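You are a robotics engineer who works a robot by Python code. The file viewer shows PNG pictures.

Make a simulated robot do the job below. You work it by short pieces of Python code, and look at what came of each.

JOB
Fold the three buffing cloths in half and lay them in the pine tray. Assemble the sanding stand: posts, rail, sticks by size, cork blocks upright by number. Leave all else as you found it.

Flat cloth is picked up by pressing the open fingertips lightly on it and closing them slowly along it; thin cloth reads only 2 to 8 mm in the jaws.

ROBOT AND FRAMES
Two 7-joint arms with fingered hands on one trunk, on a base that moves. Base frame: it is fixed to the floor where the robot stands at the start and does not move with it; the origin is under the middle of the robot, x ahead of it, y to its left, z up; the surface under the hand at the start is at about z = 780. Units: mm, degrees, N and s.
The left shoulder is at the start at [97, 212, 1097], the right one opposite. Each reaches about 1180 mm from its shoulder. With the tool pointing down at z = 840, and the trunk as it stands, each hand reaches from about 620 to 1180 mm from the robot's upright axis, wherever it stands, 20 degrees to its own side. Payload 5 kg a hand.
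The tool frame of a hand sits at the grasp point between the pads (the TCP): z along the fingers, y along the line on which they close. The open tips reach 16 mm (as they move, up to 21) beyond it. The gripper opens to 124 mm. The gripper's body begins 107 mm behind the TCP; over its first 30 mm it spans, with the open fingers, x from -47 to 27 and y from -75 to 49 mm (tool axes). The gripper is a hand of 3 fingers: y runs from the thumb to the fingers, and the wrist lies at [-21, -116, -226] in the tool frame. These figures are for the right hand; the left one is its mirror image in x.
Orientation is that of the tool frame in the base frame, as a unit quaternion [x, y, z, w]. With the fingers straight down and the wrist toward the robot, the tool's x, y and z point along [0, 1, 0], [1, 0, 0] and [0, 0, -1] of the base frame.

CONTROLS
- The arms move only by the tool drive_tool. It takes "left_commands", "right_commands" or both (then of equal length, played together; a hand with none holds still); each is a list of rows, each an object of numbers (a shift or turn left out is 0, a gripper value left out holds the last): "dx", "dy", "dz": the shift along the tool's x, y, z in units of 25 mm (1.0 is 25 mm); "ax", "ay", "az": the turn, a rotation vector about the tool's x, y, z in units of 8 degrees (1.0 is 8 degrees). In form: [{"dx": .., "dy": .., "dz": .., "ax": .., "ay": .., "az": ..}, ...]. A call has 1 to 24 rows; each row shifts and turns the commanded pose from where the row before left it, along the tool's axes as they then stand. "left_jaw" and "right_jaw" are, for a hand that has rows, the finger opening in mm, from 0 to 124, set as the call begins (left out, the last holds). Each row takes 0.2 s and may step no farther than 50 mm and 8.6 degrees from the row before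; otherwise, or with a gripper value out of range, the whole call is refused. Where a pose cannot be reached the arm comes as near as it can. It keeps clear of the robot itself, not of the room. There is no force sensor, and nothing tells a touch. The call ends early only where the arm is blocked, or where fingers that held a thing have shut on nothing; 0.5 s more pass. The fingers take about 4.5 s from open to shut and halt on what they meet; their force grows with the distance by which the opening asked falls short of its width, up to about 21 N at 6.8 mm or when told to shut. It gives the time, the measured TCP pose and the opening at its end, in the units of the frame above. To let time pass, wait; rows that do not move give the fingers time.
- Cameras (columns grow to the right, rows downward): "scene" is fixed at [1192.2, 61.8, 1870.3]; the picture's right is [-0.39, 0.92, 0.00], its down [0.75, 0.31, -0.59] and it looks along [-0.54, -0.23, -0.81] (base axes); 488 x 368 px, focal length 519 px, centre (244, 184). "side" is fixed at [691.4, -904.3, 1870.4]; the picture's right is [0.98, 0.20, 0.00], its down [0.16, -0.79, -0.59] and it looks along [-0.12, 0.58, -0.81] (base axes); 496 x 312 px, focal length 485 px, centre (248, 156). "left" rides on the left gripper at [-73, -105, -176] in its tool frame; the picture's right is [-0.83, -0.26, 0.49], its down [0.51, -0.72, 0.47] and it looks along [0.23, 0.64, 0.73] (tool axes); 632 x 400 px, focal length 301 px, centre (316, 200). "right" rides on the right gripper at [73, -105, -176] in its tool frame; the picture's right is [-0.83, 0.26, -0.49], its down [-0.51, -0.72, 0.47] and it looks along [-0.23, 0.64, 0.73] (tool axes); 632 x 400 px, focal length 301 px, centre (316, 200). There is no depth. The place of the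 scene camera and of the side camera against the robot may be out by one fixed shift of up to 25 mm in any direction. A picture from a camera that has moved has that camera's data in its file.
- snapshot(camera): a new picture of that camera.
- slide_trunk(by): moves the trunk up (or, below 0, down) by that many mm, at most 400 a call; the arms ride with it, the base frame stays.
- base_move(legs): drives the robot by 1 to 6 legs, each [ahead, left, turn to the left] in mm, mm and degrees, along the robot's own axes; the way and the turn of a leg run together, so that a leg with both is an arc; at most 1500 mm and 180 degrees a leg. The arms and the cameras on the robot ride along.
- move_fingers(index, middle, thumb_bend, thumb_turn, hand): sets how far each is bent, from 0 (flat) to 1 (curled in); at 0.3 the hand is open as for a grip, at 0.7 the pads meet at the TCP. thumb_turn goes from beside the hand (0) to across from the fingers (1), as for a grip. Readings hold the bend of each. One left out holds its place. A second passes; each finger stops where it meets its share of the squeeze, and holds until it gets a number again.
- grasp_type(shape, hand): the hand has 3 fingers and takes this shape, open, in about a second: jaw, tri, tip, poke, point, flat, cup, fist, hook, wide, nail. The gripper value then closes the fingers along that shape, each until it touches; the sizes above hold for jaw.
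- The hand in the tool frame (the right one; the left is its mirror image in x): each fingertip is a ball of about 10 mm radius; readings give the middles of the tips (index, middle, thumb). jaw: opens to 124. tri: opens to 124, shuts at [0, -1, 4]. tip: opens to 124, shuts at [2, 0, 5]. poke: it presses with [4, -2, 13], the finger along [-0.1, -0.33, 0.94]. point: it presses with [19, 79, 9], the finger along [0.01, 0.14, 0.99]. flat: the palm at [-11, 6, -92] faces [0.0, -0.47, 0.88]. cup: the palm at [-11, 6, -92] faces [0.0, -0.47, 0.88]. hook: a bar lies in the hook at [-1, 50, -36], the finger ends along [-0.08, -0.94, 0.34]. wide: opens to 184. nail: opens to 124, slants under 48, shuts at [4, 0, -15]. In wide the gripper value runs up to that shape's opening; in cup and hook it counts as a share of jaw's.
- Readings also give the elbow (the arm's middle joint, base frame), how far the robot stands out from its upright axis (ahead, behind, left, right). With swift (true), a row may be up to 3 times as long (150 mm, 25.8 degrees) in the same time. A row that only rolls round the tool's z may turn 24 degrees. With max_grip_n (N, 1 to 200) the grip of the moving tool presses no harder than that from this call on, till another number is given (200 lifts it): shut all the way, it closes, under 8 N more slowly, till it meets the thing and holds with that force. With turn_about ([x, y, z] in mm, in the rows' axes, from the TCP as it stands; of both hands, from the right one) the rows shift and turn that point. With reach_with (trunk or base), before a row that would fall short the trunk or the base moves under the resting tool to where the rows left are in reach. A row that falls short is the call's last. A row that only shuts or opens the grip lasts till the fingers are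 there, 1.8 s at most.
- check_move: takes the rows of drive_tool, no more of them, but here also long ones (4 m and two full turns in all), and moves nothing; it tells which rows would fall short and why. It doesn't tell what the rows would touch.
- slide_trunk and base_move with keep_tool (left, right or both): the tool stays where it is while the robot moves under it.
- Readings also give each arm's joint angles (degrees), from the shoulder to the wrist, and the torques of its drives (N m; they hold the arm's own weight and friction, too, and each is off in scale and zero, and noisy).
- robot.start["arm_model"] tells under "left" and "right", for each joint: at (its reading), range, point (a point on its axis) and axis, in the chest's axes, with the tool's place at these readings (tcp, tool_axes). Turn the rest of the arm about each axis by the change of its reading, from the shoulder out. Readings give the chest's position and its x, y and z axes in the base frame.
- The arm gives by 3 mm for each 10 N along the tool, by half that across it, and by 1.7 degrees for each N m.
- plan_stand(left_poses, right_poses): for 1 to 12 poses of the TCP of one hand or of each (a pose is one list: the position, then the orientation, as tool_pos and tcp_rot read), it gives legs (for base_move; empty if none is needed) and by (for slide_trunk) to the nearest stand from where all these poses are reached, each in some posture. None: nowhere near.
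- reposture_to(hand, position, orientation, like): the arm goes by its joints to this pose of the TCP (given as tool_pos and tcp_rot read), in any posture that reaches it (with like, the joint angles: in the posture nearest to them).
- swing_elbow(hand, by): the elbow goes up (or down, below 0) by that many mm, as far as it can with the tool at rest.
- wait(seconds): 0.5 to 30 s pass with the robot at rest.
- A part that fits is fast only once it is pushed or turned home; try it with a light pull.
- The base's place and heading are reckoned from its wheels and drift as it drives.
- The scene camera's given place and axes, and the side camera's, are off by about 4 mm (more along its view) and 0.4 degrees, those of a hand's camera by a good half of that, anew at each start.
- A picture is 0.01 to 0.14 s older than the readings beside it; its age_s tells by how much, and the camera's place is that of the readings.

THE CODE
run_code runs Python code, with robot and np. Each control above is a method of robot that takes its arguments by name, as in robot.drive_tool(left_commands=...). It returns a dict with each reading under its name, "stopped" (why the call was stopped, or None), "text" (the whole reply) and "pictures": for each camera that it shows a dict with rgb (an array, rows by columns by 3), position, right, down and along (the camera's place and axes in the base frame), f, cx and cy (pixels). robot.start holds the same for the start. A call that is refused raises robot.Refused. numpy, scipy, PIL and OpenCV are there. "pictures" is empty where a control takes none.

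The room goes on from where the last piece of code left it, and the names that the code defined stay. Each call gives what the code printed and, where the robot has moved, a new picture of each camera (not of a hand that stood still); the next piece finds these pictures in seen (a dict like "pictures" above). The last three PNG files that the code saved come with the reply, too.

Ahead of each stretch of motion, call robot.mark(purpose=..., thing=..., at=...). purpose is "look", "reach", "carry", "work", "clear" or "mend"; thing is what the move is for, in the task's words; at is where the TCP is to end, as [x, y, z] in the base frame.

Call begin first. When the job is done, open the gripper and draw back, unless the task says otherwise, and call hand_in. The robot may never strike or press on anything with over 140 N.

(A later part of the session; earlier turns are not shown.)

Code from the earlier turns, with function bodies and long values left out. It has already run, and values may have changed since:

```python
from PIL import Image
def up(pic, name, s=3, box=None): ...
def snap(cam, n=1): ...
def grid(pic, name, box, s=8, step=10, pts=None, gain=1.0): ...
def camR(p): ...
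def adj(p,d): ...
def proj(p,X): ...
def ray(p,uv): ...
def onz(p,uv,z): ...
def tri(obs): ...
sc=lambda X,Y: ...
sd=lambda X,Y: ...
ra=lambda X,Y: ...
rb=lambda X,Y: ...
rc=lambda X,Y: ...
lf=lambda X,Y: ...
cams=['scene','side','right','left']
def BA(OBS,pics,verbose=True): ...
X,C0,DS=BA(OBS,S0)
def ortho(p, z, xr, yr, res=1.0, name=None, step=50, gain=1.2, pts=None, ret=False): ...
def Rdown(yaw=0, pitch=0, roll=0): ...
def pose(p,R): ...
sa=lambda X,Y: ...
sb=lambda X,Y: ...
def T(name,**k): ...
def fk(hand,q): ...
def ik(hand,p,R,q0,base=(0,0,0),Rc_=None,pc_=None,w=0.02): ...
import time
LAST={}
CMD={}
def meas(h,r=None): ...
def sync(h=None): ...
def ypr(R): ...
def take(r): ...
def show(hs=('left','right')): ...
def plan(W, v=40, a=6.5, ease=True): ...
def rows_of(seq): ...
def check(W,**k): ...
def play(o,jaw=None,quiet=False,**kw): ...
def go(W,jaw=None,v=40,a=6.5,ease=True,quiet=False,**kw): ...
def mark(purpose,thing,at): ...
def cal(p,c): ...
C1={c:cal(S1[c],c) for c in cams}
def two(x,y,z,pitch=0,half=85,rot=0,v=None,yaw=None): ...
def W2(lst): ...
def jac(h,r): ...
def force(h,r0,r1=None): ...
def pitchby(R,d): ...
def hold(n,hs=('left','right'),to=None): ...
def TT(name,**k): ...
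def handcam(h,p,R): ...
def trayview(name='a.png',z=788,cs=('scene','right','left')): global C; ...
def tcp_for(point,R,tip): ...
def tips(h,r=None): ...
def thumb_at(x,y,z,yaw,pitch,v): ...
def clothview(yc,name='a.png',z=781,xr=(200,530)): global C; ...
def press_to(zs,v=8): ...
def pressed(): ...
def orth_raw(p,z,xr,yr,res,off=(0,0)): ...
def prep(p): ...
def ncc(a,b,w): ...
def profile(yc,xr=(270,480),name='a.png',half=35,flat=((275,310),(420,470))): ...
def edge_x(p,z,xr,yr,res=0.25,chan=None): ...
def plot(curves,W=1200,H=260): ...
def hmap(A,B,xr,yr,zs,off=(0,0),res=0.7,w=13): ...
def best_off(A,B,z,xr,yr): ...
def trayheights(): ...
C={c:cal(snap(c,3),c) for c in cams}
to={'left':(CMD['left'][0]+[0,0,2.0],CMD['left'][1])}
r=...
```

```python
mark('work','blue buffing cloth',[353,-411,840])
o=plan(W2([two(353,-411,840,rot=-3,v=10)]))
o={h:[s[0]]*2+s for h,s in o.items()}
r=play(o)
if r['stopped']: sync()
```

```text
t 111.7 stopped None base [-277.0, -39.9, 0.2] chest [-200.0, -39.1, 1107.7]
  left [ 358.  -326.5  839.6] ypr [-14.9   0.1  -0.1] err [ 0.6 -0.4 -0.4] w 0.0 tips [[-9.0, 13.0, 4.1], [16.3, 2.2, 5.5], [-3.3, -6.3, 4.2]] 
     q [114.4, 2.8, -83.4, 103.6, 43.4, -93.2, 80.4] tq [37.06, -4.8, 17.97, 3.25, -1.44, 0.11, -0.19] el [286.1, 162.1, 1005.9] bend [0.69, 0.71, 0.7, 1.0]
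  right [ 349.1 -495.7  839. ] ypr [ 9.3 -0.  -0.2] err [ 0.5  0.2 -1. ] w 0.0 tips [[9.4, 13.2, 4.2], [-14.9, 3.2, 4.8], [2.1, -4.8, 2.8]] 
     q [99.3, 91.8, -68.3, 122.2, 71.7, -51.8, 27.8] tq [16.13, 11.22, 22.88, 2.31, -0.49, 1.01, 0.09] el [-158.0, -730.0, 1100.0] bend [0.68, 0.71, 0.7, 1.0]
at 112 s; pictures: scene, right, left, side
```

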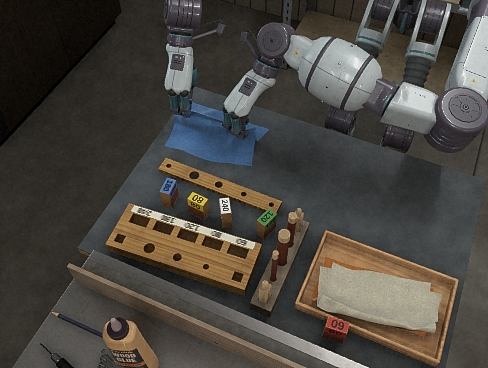

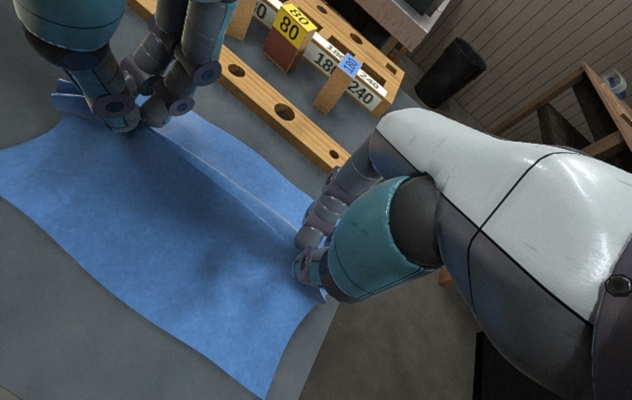

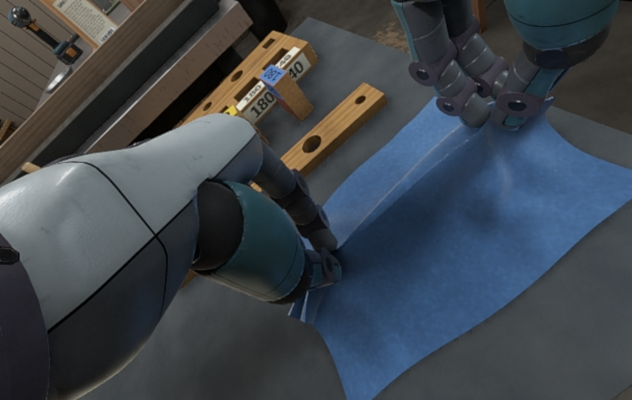

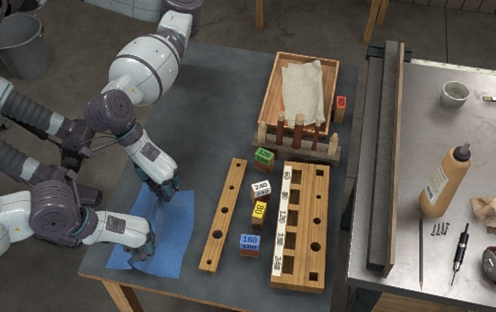

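```python
mark('carry','blue buffing cloth',[440,122,950])
Wp=W2([two(354,-402,920,rot=-2,v=20),two(362,-300,952,rot=-1,v=30),two(385,-40,952,rot=-1,v=40),two(440,122,950,rot=-0.7,v=30)])
c=check(Wp)
r=go(Wp)
if r['stopped']: sync()
time.sleep(0.5)
C={c:cal(snap(c,3),c) for c in cams}
grid(C['scene'],'a.png',(320,120,488,290),s=6,step=20,gain=1.5)
grid(C['side'],'b.png',(150,10,300,140),s=7,step=20,gain=1.3)
```

```text
22 rows: every row is in reach
left fingertips at the last pose, as now bent (base frame): [[452.0, 195.0, 945.0], [448.0, 222.0, 944.0], [435.0, 205.0, 945.0]]
right fingertips at the last pose, as now bent (base frame): [[452.0, 49.0, 946.0], [446.0, 23.0, 945.0], [435.0, 38.0, 947.0]]
t 116.6 stopped None base [-277.1, -39.9, 0.2] chest [-199.9, -39.0, 1107.3]
  left [441.7 206.9 948.9] ypr [-12.9  -0.3   0.1] err [ 0.7 -0.1 -1.1] w 0.0 tips [[-7.8, 14.3, 2.7], [16.3, 2.2, 5.5], [-1.7, -6.4, 4.0]] 
     q [114.1, 62.5, -65.6, 118.8, 67.7, -77.2, 41.8] tq [30.45, 4.5, 16.21, 0.46, -1.25, 0.55, -0.19] el [61.0, 583.0, 1060.1] bend [0.69, 0.71, 0.7, 1.0]
  right [439.8  37.2 949.9] ypr [11.  -0.  -0.2] err [ 0.8  0.2 -0.1] w 0.0 tips [[9.4, 13.2, 4.2], [-14.9, 3.2, 4.8], [2.1, -4.8, 2.8]] 
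     q [118.8, 25.8, -72.1, 112.1, 54.2, -93.9, 68.1] tq [37.75, 0.86, 23.24, 3.04, -1.5, 0.47, 0.1] el [261.9, -426.0, 1052.8] bend [0.68, 0.71, 0.7, 1.0]
at 118 s; pictures: scene, right, left, side, a.png, b.png
```

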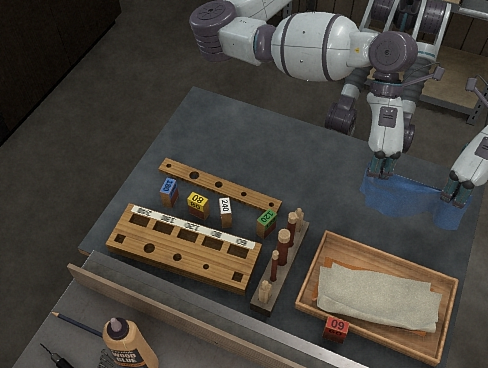

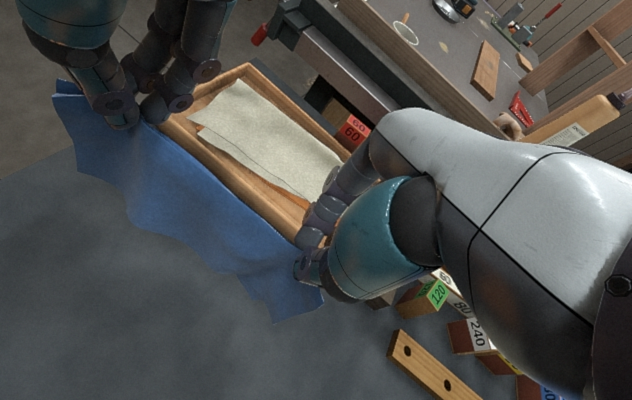

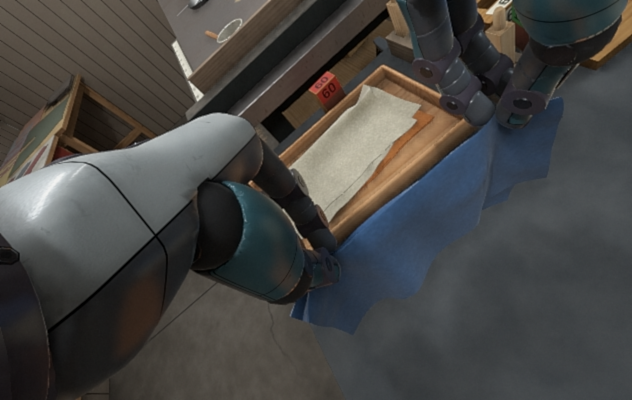

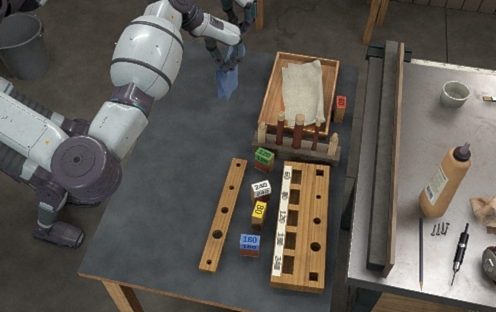

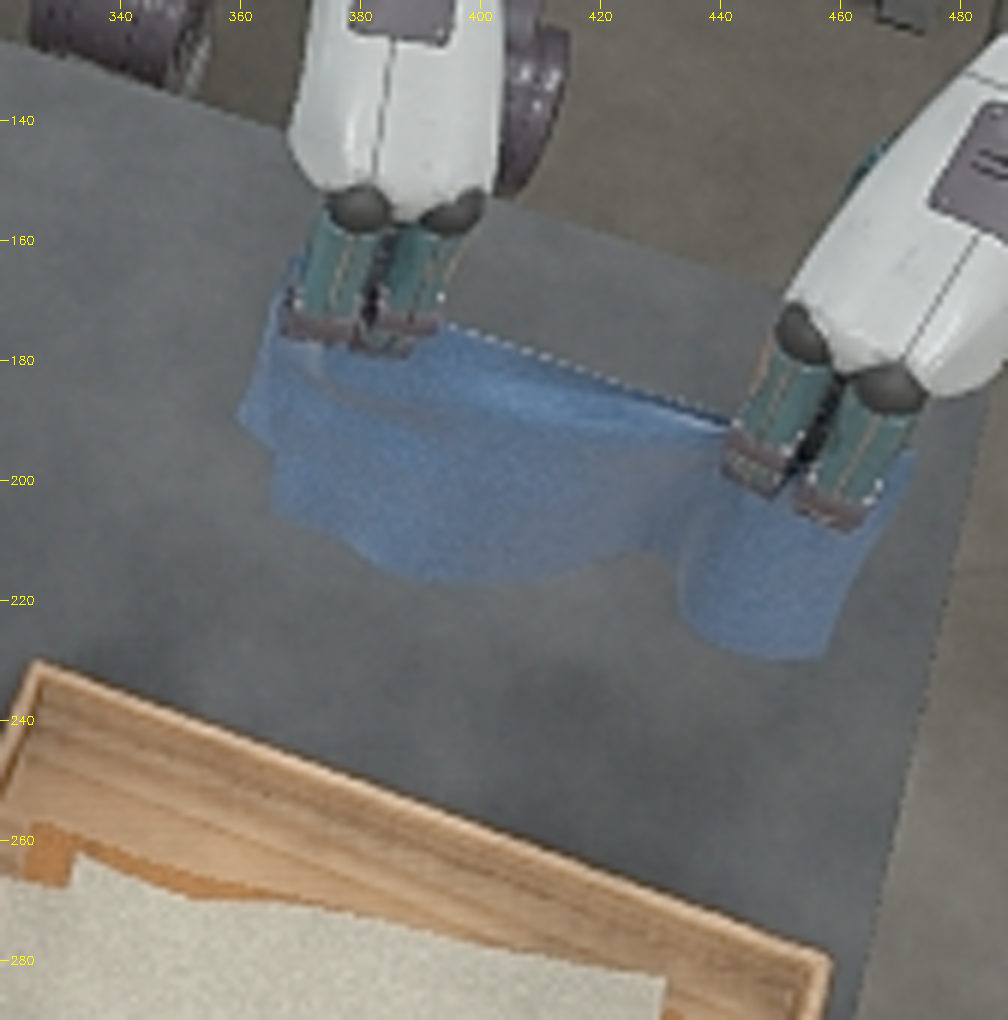

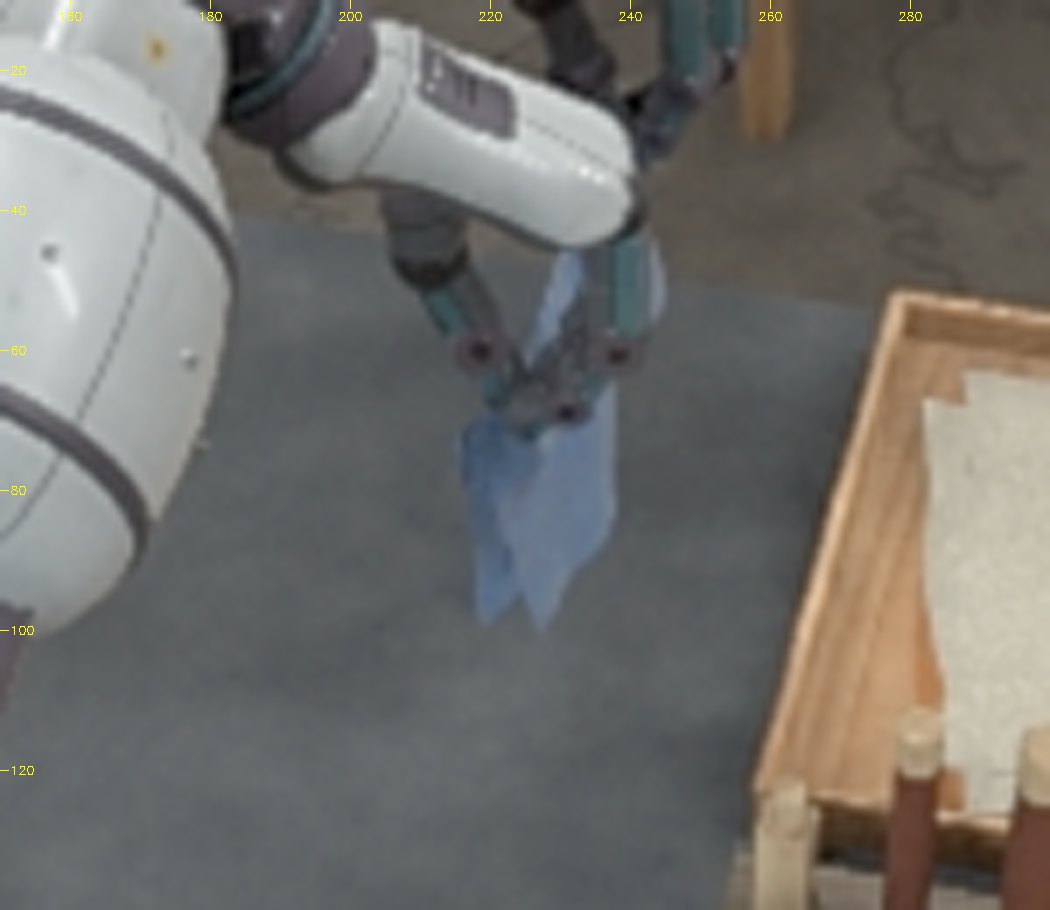

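```python
grid(C['right'],'a.png',(40,50,340,350),s=4,step=20,gain=1.8)
grid(C['left'],'b.png',(280,80,600,350),s=4,step=20,gain=2.0)
TT('near right',side=(219,99.5),right=(274,322),left=(546,176),scene=(359.5,189.5))
TT('far right',side=(227.3,100.5),scene=(365.5,205))
TT('near left',right=(78,171),left=(353,333))
TT('far left',scene=(457,229.5),left=(353,333))
print([onz(C['scene'],(457,229.5),z) for z in (820,840,860)])
```

```text
near right [429.3  14.1 837.6] [ 0.5 -0.8 -0.9  1.8 -1.4 -0.9 -1.  -0.6]
far right [444.8  42.1 803.9] [-0.1 -0.1 -0.1  0.1]
near left [433.5 243.3 828.9] [-1.5  1.9 -1.6 -2. ]
far left [437.1 249.8 812.5] [-4.4 -0.5 -1.7  1.2]
[array([439.8, 258.1, 820. ]), array([454.3, 254. , 840. ]), array([468.9, 249.9, 860. ])]
at 118 s; pictures: a.png, b.png
```

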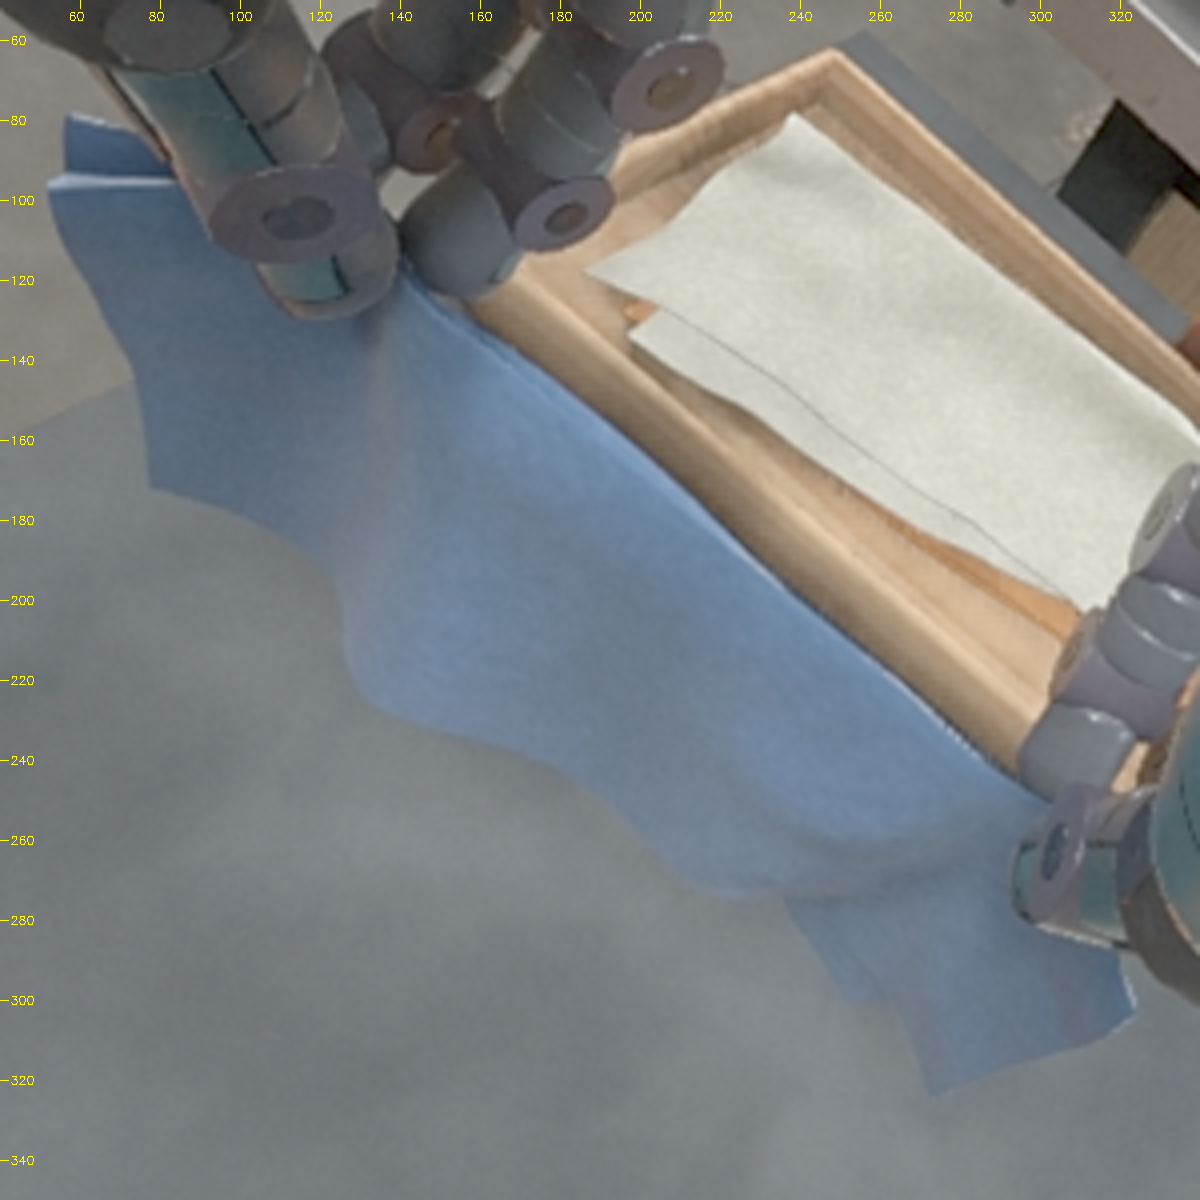

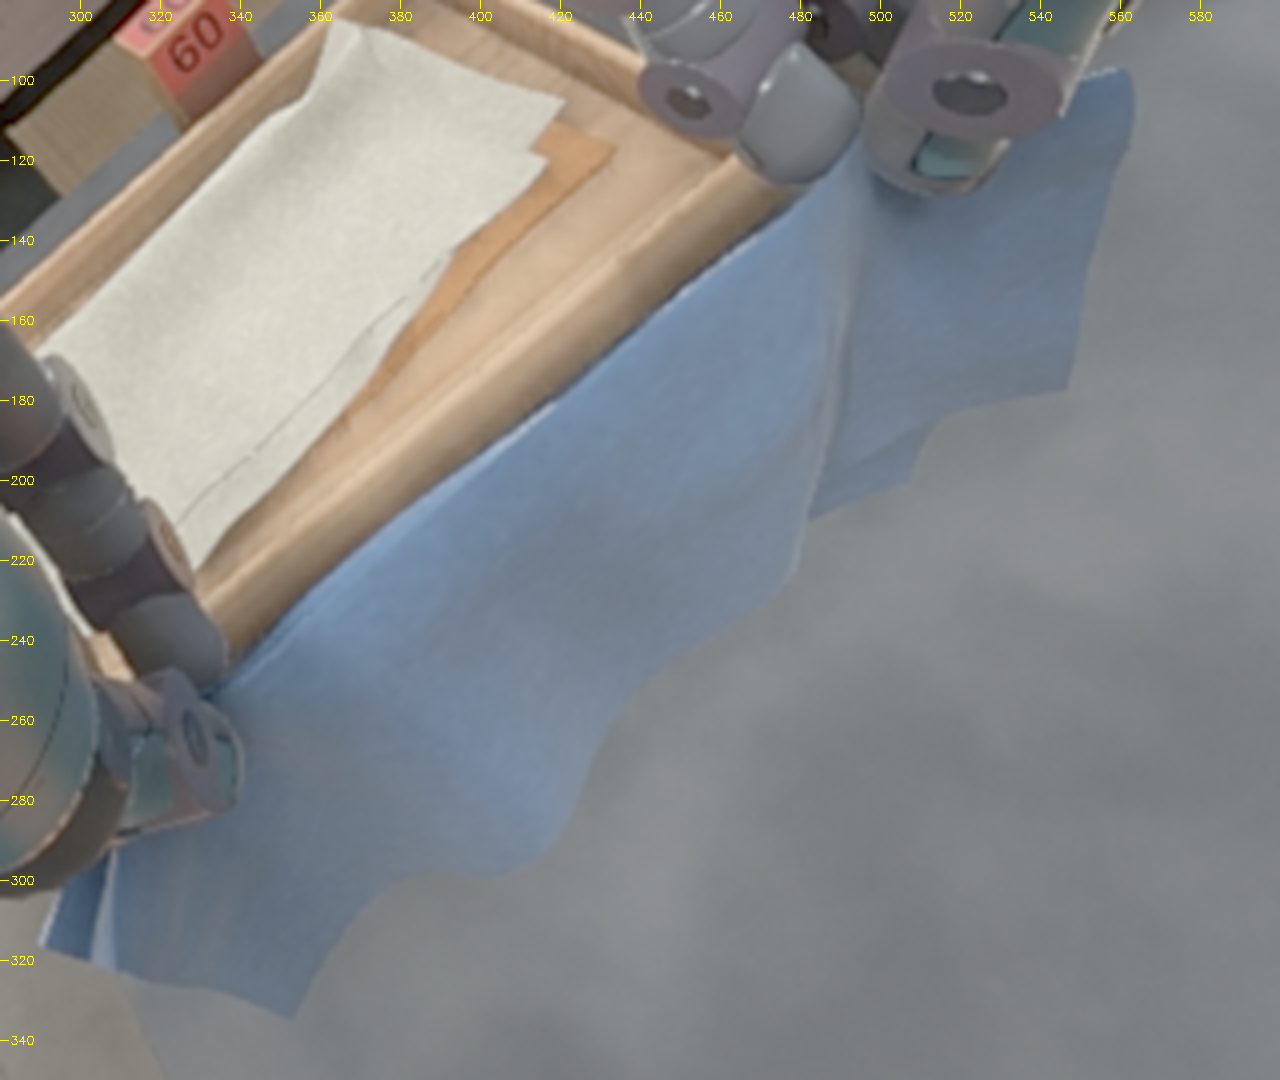

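```python
Wp=W2([two(500,124,918,v=22,rot=1),two(588,126,890,v=20,rot=4,pitch=3),two(656,127,852,v=18,rot=6,pitch=7),two(696,128,828,v=14,rot=7,pitch=10)])
c=check(Wp)
if 'every row is in reach' in c['text']:
    mark('carry','blue buffing cloth',[696,128,828])
    r=go(Wp)
    if r['stopped']: sync()
    trayview(cs=('scene','side','left','right'),z=795)
```

```text
18 rows: every row is in reach
left fingertips at the last pose, as now bent (base frame): [[699.0, 203.0, 826.0], [691.0, 228.0, 822.0], [680.0, 211.0, 821.0]]
right fingertips at the last pose, as now bent (base frame): [[718.0, 57.0, 826.0], [716.0, 31.0, 823.0], [703.0, 44.0, 824.0]]
t 121.7 stopped None base [-277.0, -39.9, 0.2] chest [-200.3, -39.3, 1108.2]
  left [686.6 212.2 825.8] ypr [-5.   9.9 -0.1] err [ 1.  -0.2 -2.2] w 0.0 tips [[-8.0, 12.6, 2.6], [16.3, 2.2, 5.5], [-1.7, -6.4, 4.0]] 
     q [107.3, 44.5, -69.9, 84.8, 48.8, -56.7, 39.3] tq [41.03, 5.38, 18.08, 3.38, -1.1, 1.21, -0.31] el [164.0, 484.9, 993.0] bend [0.7, 0.71, 0.7, 1.0]
  right [707.3  43.1 827.4] ypr [19.1  9.9 -0. ] err [ 0.9 -0.5 -0.6] w 0.0 tips [[9.4, 13.2, 4.2], [-14.9, 3.2, 4.8], [2.1, -4.8, 2.8]] 
     q [112.2, 17.0, -75.4, 71.6, 46.0, -57.4, 40.5] tq [46.16, 0.7, 22.59, 5.63, -0.86, 1.06, 0.17] el [274.2, -354.9, 996.0] bend [0.68, 0.71, 0.7, 1.0]
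at 122 s; pictures: scene, right, left, side, a.png
```

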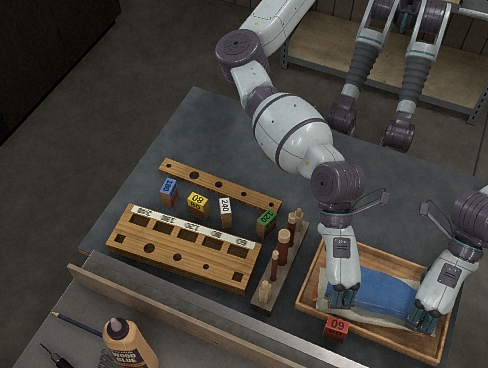

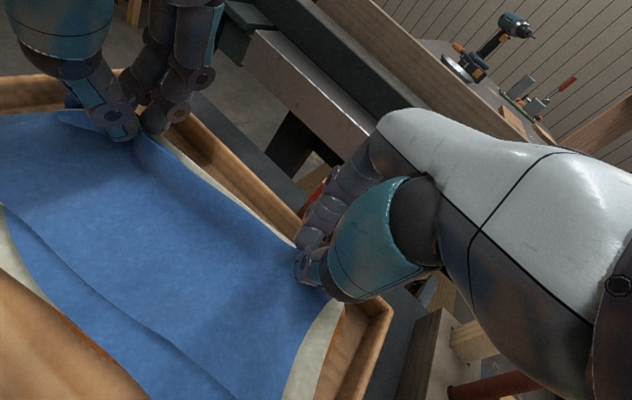

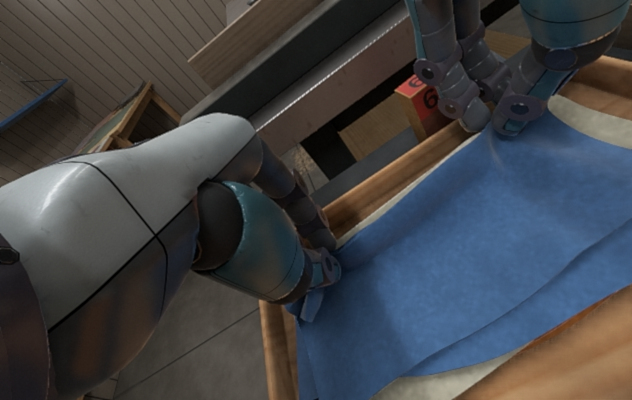

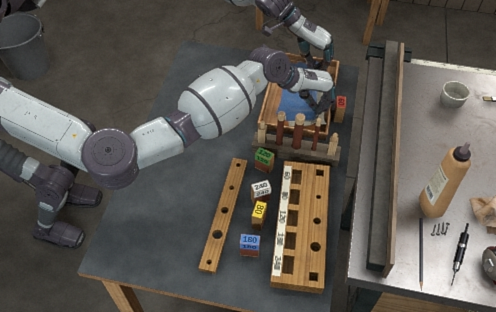

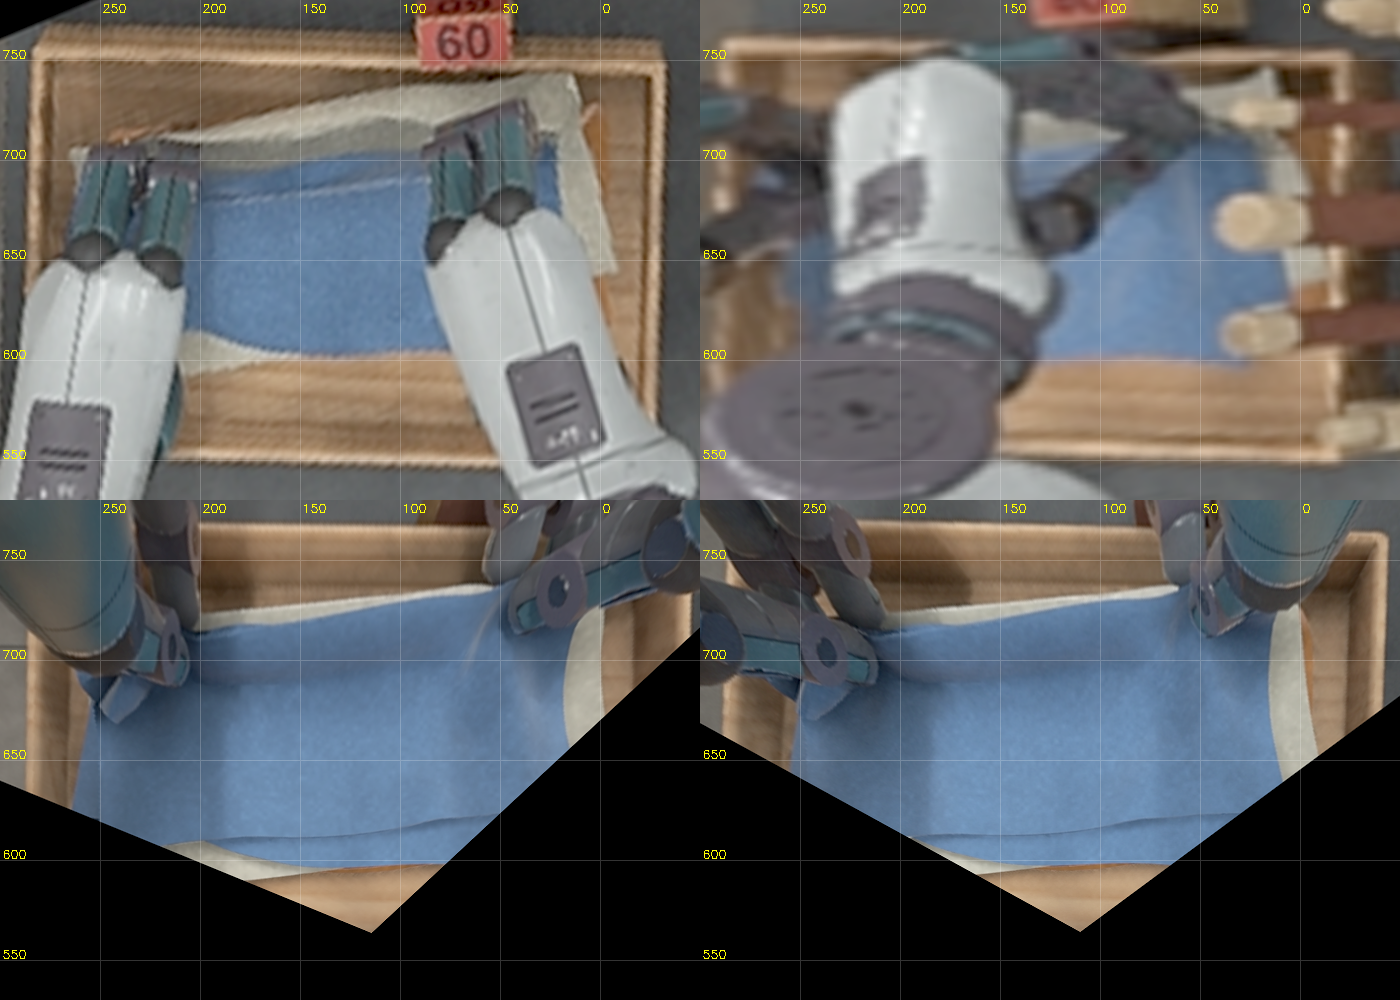

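```python
mark('clear','blue buffing cloth',[630,115,950])
pL,RL=CMD['left']; pR,RR=CMD['right']
Lw,Rw=two(625,112,950,pitch=3)
o=plan({'left':[(pL+[24,0,3],RL,9),(pL+[26,0,40],RL,18),Lw],'right':[(pR+[0,0,12],RR,9),(pR+[-2,0,48],RR,18),Rw]})
o={h:[s[0]]*3+s for h,s in o.items()}
r=play(o,jaw=26)
if r['stopped']: sync()
trayview(cs=('scene','side','left','right'),z=795)
grid(snap('scene',6),'c.png',(295,240,465,360),s=8,step=20,gain=1.3)
```

```text
t 125.8 stopped None base [-277.1, -39.9, 0.2] chest [-200.0, -39.2, 1107.3]
  left [625.6 197.4 948.4] ypr [-11.9   3.3   0.1] err [ 0.6  0.4 -1.6] w 24.6 tips [[-8.2, 22.0, 5.1], [16.1, 23.0, 5.7], [0.3, -23.4, 3.9]] 
     q [117.1, 47.2, -68.7, 91.1, 64.0, -69.9, 30.9] tq [41.89, 1.66, 18.64, 2.05, -1.07, 1.09, -0.25] el [161.1, 502.0, 1055.9] bend [0.62, 0.61, 0.62, 1.0]
  right [626.6  26.3 949.7] ypr [12.   3.4 -0. ] err [ 1.6 -0.7 -0.3] w 25.2 tips [[9.0, 23.0, 4.2], [-16.6, 22.8, 4.8], [-0.2, -23.6, 4.5]] 
     q [120.2, 20.7, -73.1, 84.7, 52.4, -78.0, 50.0] tq [44.89, 0.01, 23.09, 4.41, -1.08, 0.93, 0.11] el [276.1, -386.0, 1062.1] bend [0.61, 0.62, 0.62, 1.0]
at 126 s; pictures: scene, right, left, side, a.png, c.png
```

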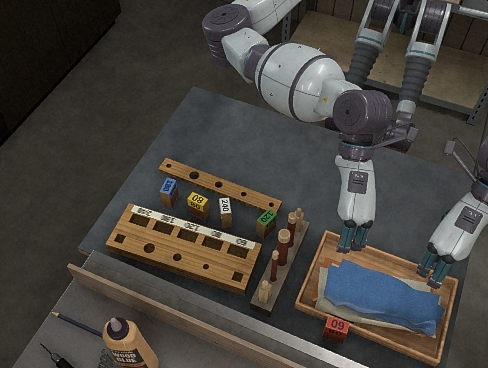

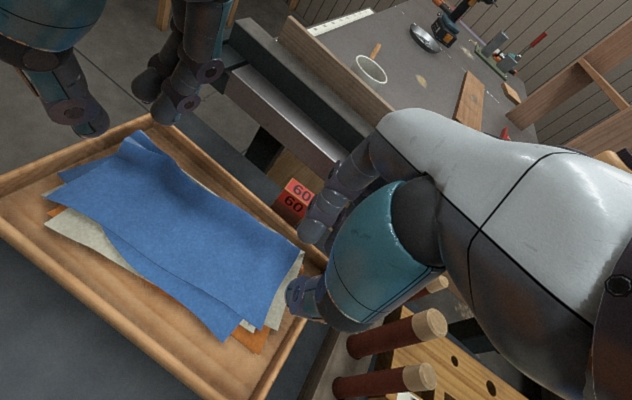

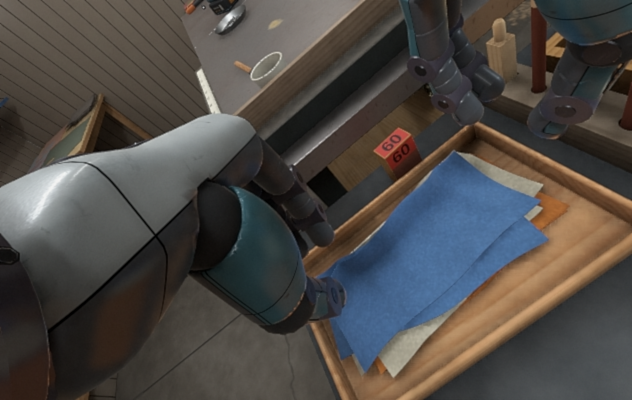

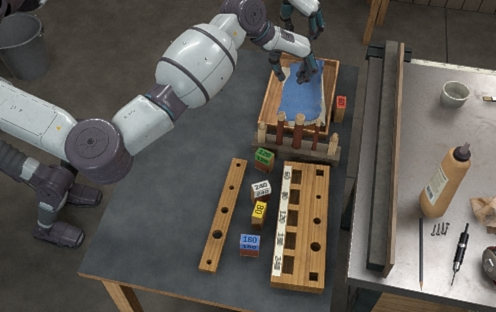

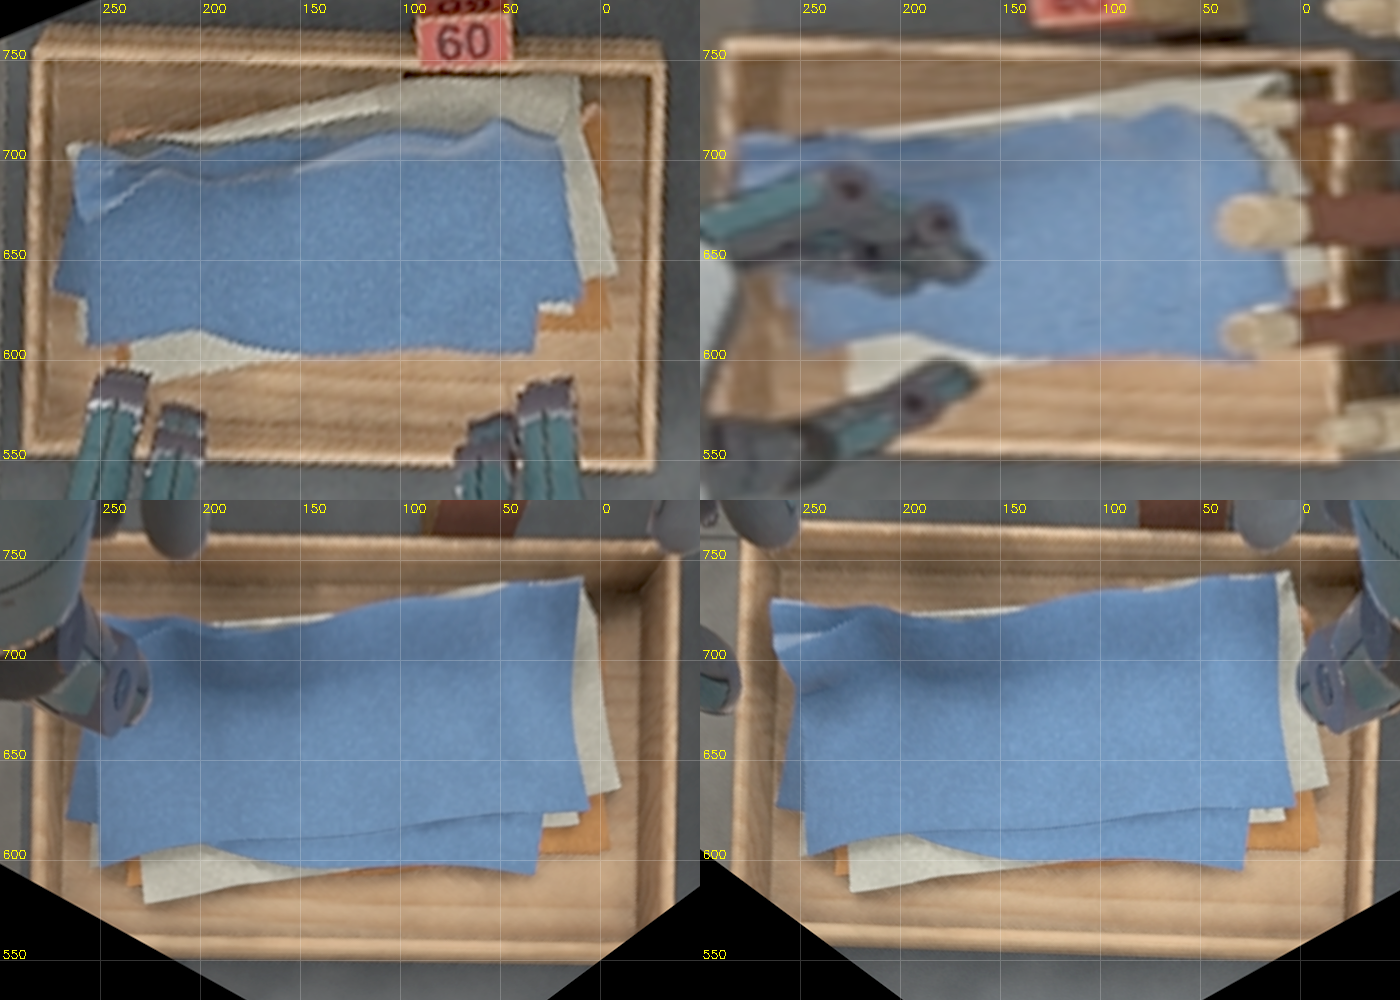

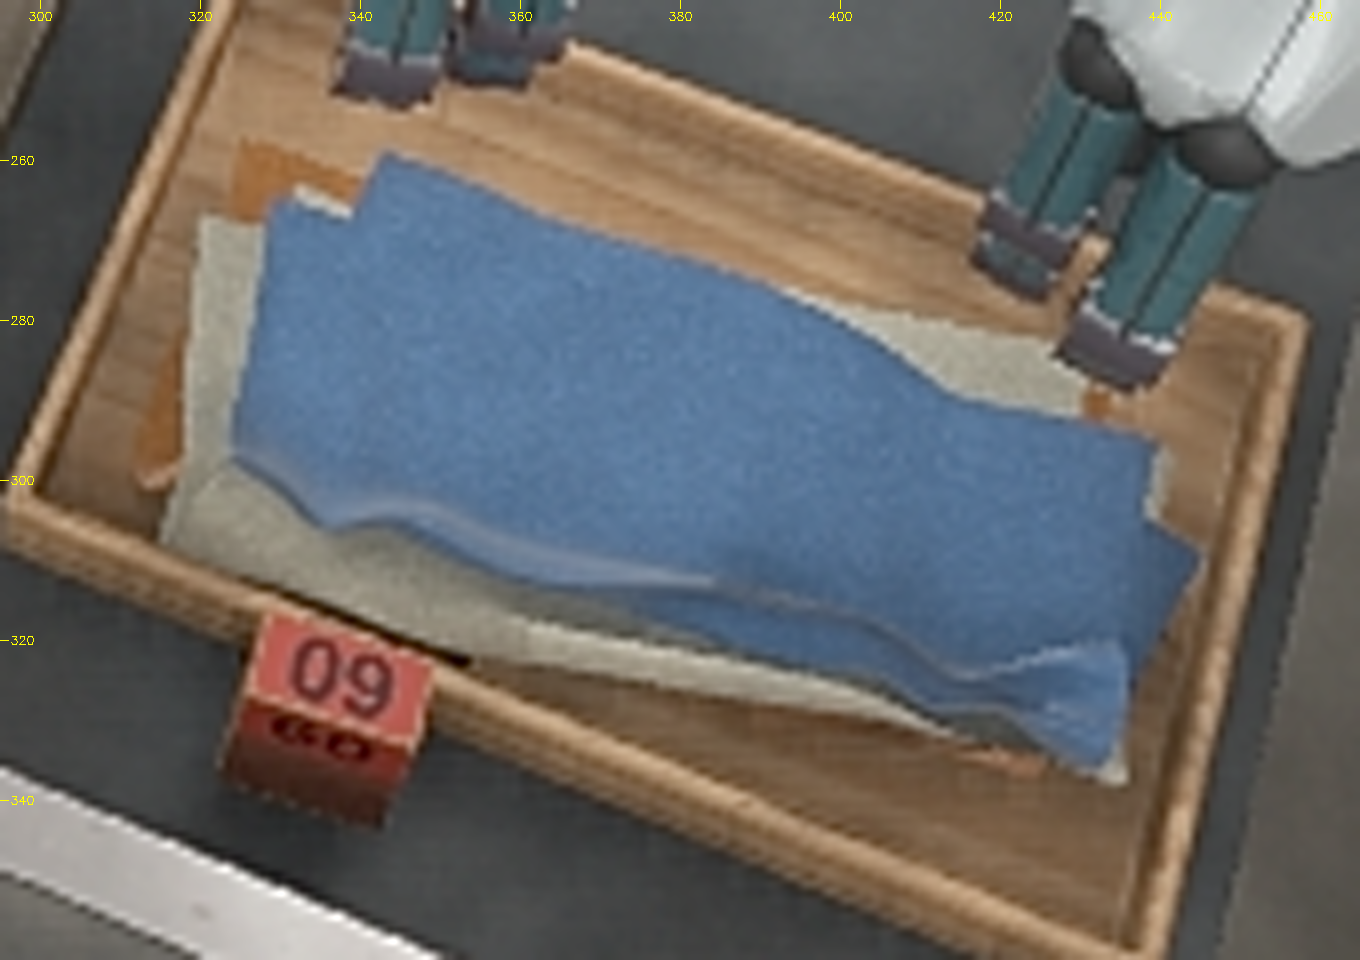

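```python
mark('mend','blue buffing cloth',[640,25,812])
r=go({'right':[thumb_at(602,36,850,8,12,30),thumb_at(603,36,812,8,14,14)]},quiet=True)
r0=LAST['r']; e0=meas('right')[0][2]-CMD['right'][0][2]
C={'right':snap('right',3)}
ortho(C['right'],788,(560,700),(-30,110),0.2,'b.png',step=10,pts=tips('right'),gain=1.4)
print(tips('right'),e0)
```

```text
[[648.3  51.6 823. ]
 [651.8  26.2 822.3]
 [604.8  36.2 811.4]] -0.30826934729589084
at 128 s; pictures: scene, right, side, b.png
```

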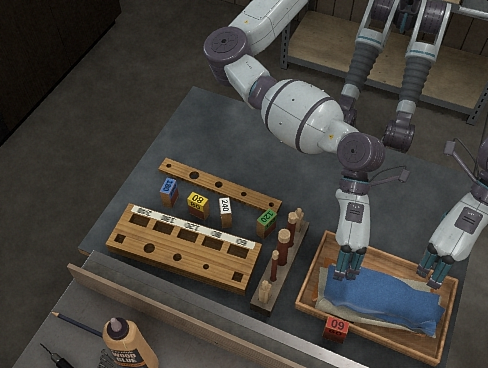

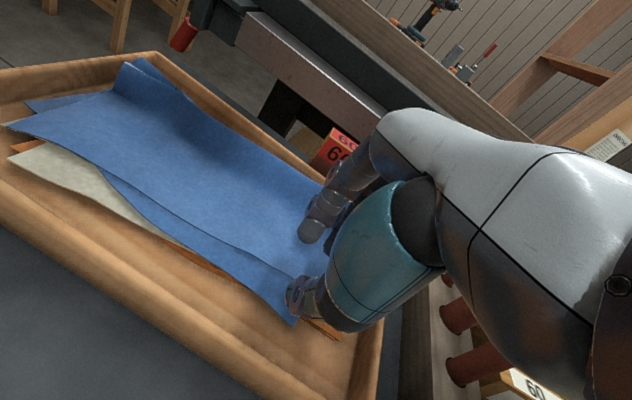

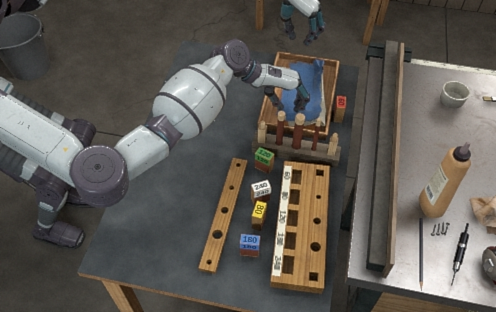

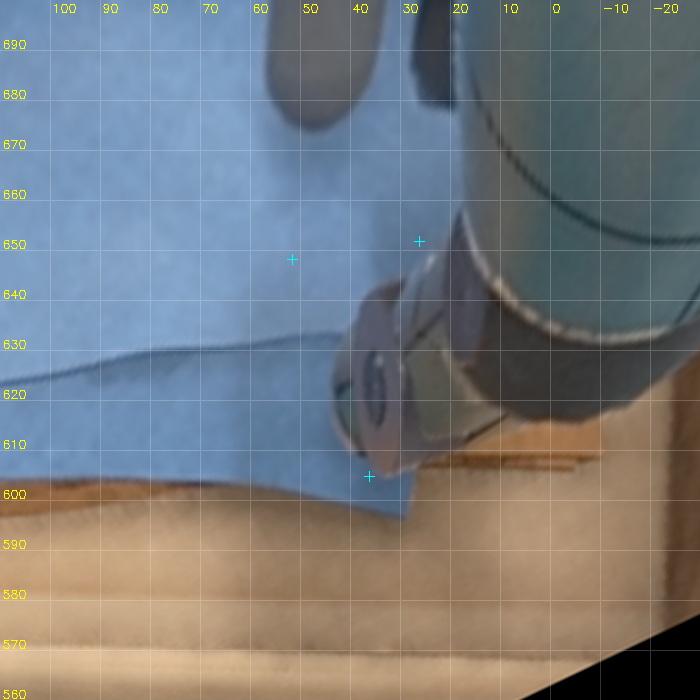

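```python
r=go({'right':[thumb_at(601,35,799.3,8,14,8),thumb_at(612,21,799.8,8,14,5)]})
print(force('right',r0))
mark('clear','blue buffing cloth',[600,10,950])
r=go({'right':[thumb_at(611,22,835,8,12,15),([590,20,950],Rdown(10,2),35)]},quiet=True)
trayview(cs=('scene','side','left','right'),z=793)
```

```text
t 129.6 stopped None base [-277.0, -39.9, 0.2] chest [-200.2, -39.2, 1107.7]
  right [635.9  24.1 809.7] ypr [ 8.  13.8  0. ] err [ 1.3 -0.1  0.1] w 25.2 tips [[9.0, 23.0, 4.2], [-16.6, 22.8, 4.8], [-0.2, -23.1, 3.2]] 
     q [109.7, 23.2, -79.1, 89.8, 30.8, -67.9, 64.3] tq [41.87, 0.76, 23.29, 5.55, -1.56, 0.82, 0.16] el [256.0, -404.9, 977.0] bend [0.61, 0.62, 0.62, 1.0]
[-1.3 -0.1  1.4]
at 131 s; pictures: scene, right, side, a.png
```

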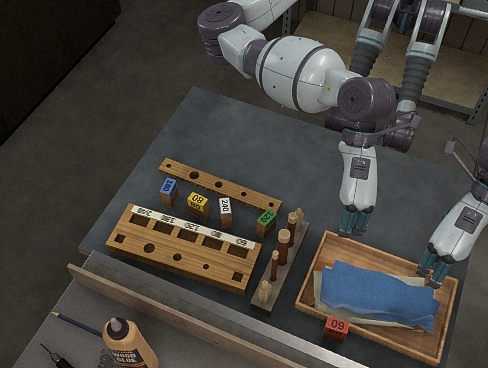

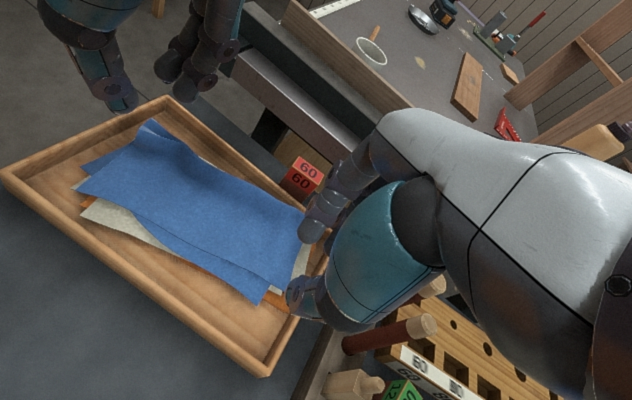

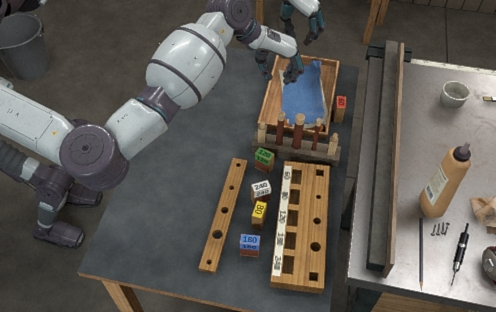

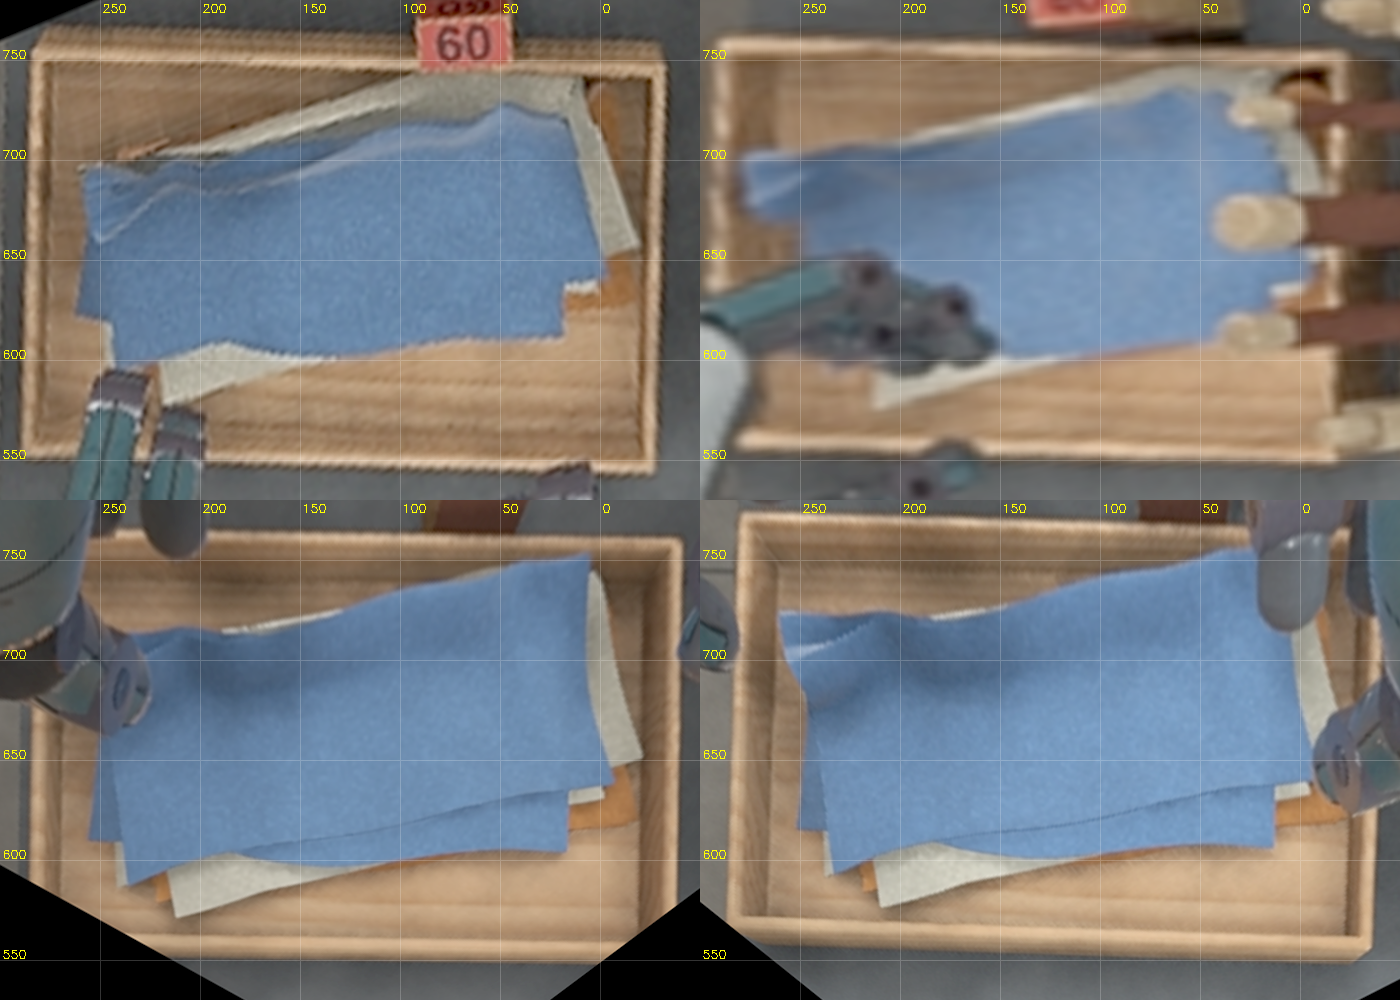

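```python
C=C0
TT('saw corner',scene=(283/3,752/3),side=(1043/3,833/3),right=(828/2.5,418/2.5))
TT('fence top end',scene=(205/3,795/3),side=(1172/3,790/3),right=(897/2.5,268/2.5))
TT('fence bar end',scene=(240/3,810/3),side=(1101/3,792/3))
im=[ortho(C0[c],810.5,(630,800),(-510,-130),0.28,None,step=10,ret=True,gain=1.3) for c in ('scene','right')]
Image.fromarray(np.vstack(im)).save('a.png')
im=[ortho(p,843,(540,660),(-460,-120),0.25,None,step=10,ret=True,gain=1.2) for p in (C1['scene'],C0['right'])]
Image.fromarray(np.vstack(im)).save('b.png')
```

```text
saw corner [ 833.7 -475.3  865.9] [-0.6 -0.5  0.   0.2 -0.7 -0.2]
fence top end [ 909.9 -461.4  947.2] [ 0.6 -0.5  1.3 -0.4  0.2  0.8]
fence bar end [ 882.  -455.7  894.7] [ 5.9 -4.2  6.1  4.2]
at 131 s; pictures: a.png, b.png
```

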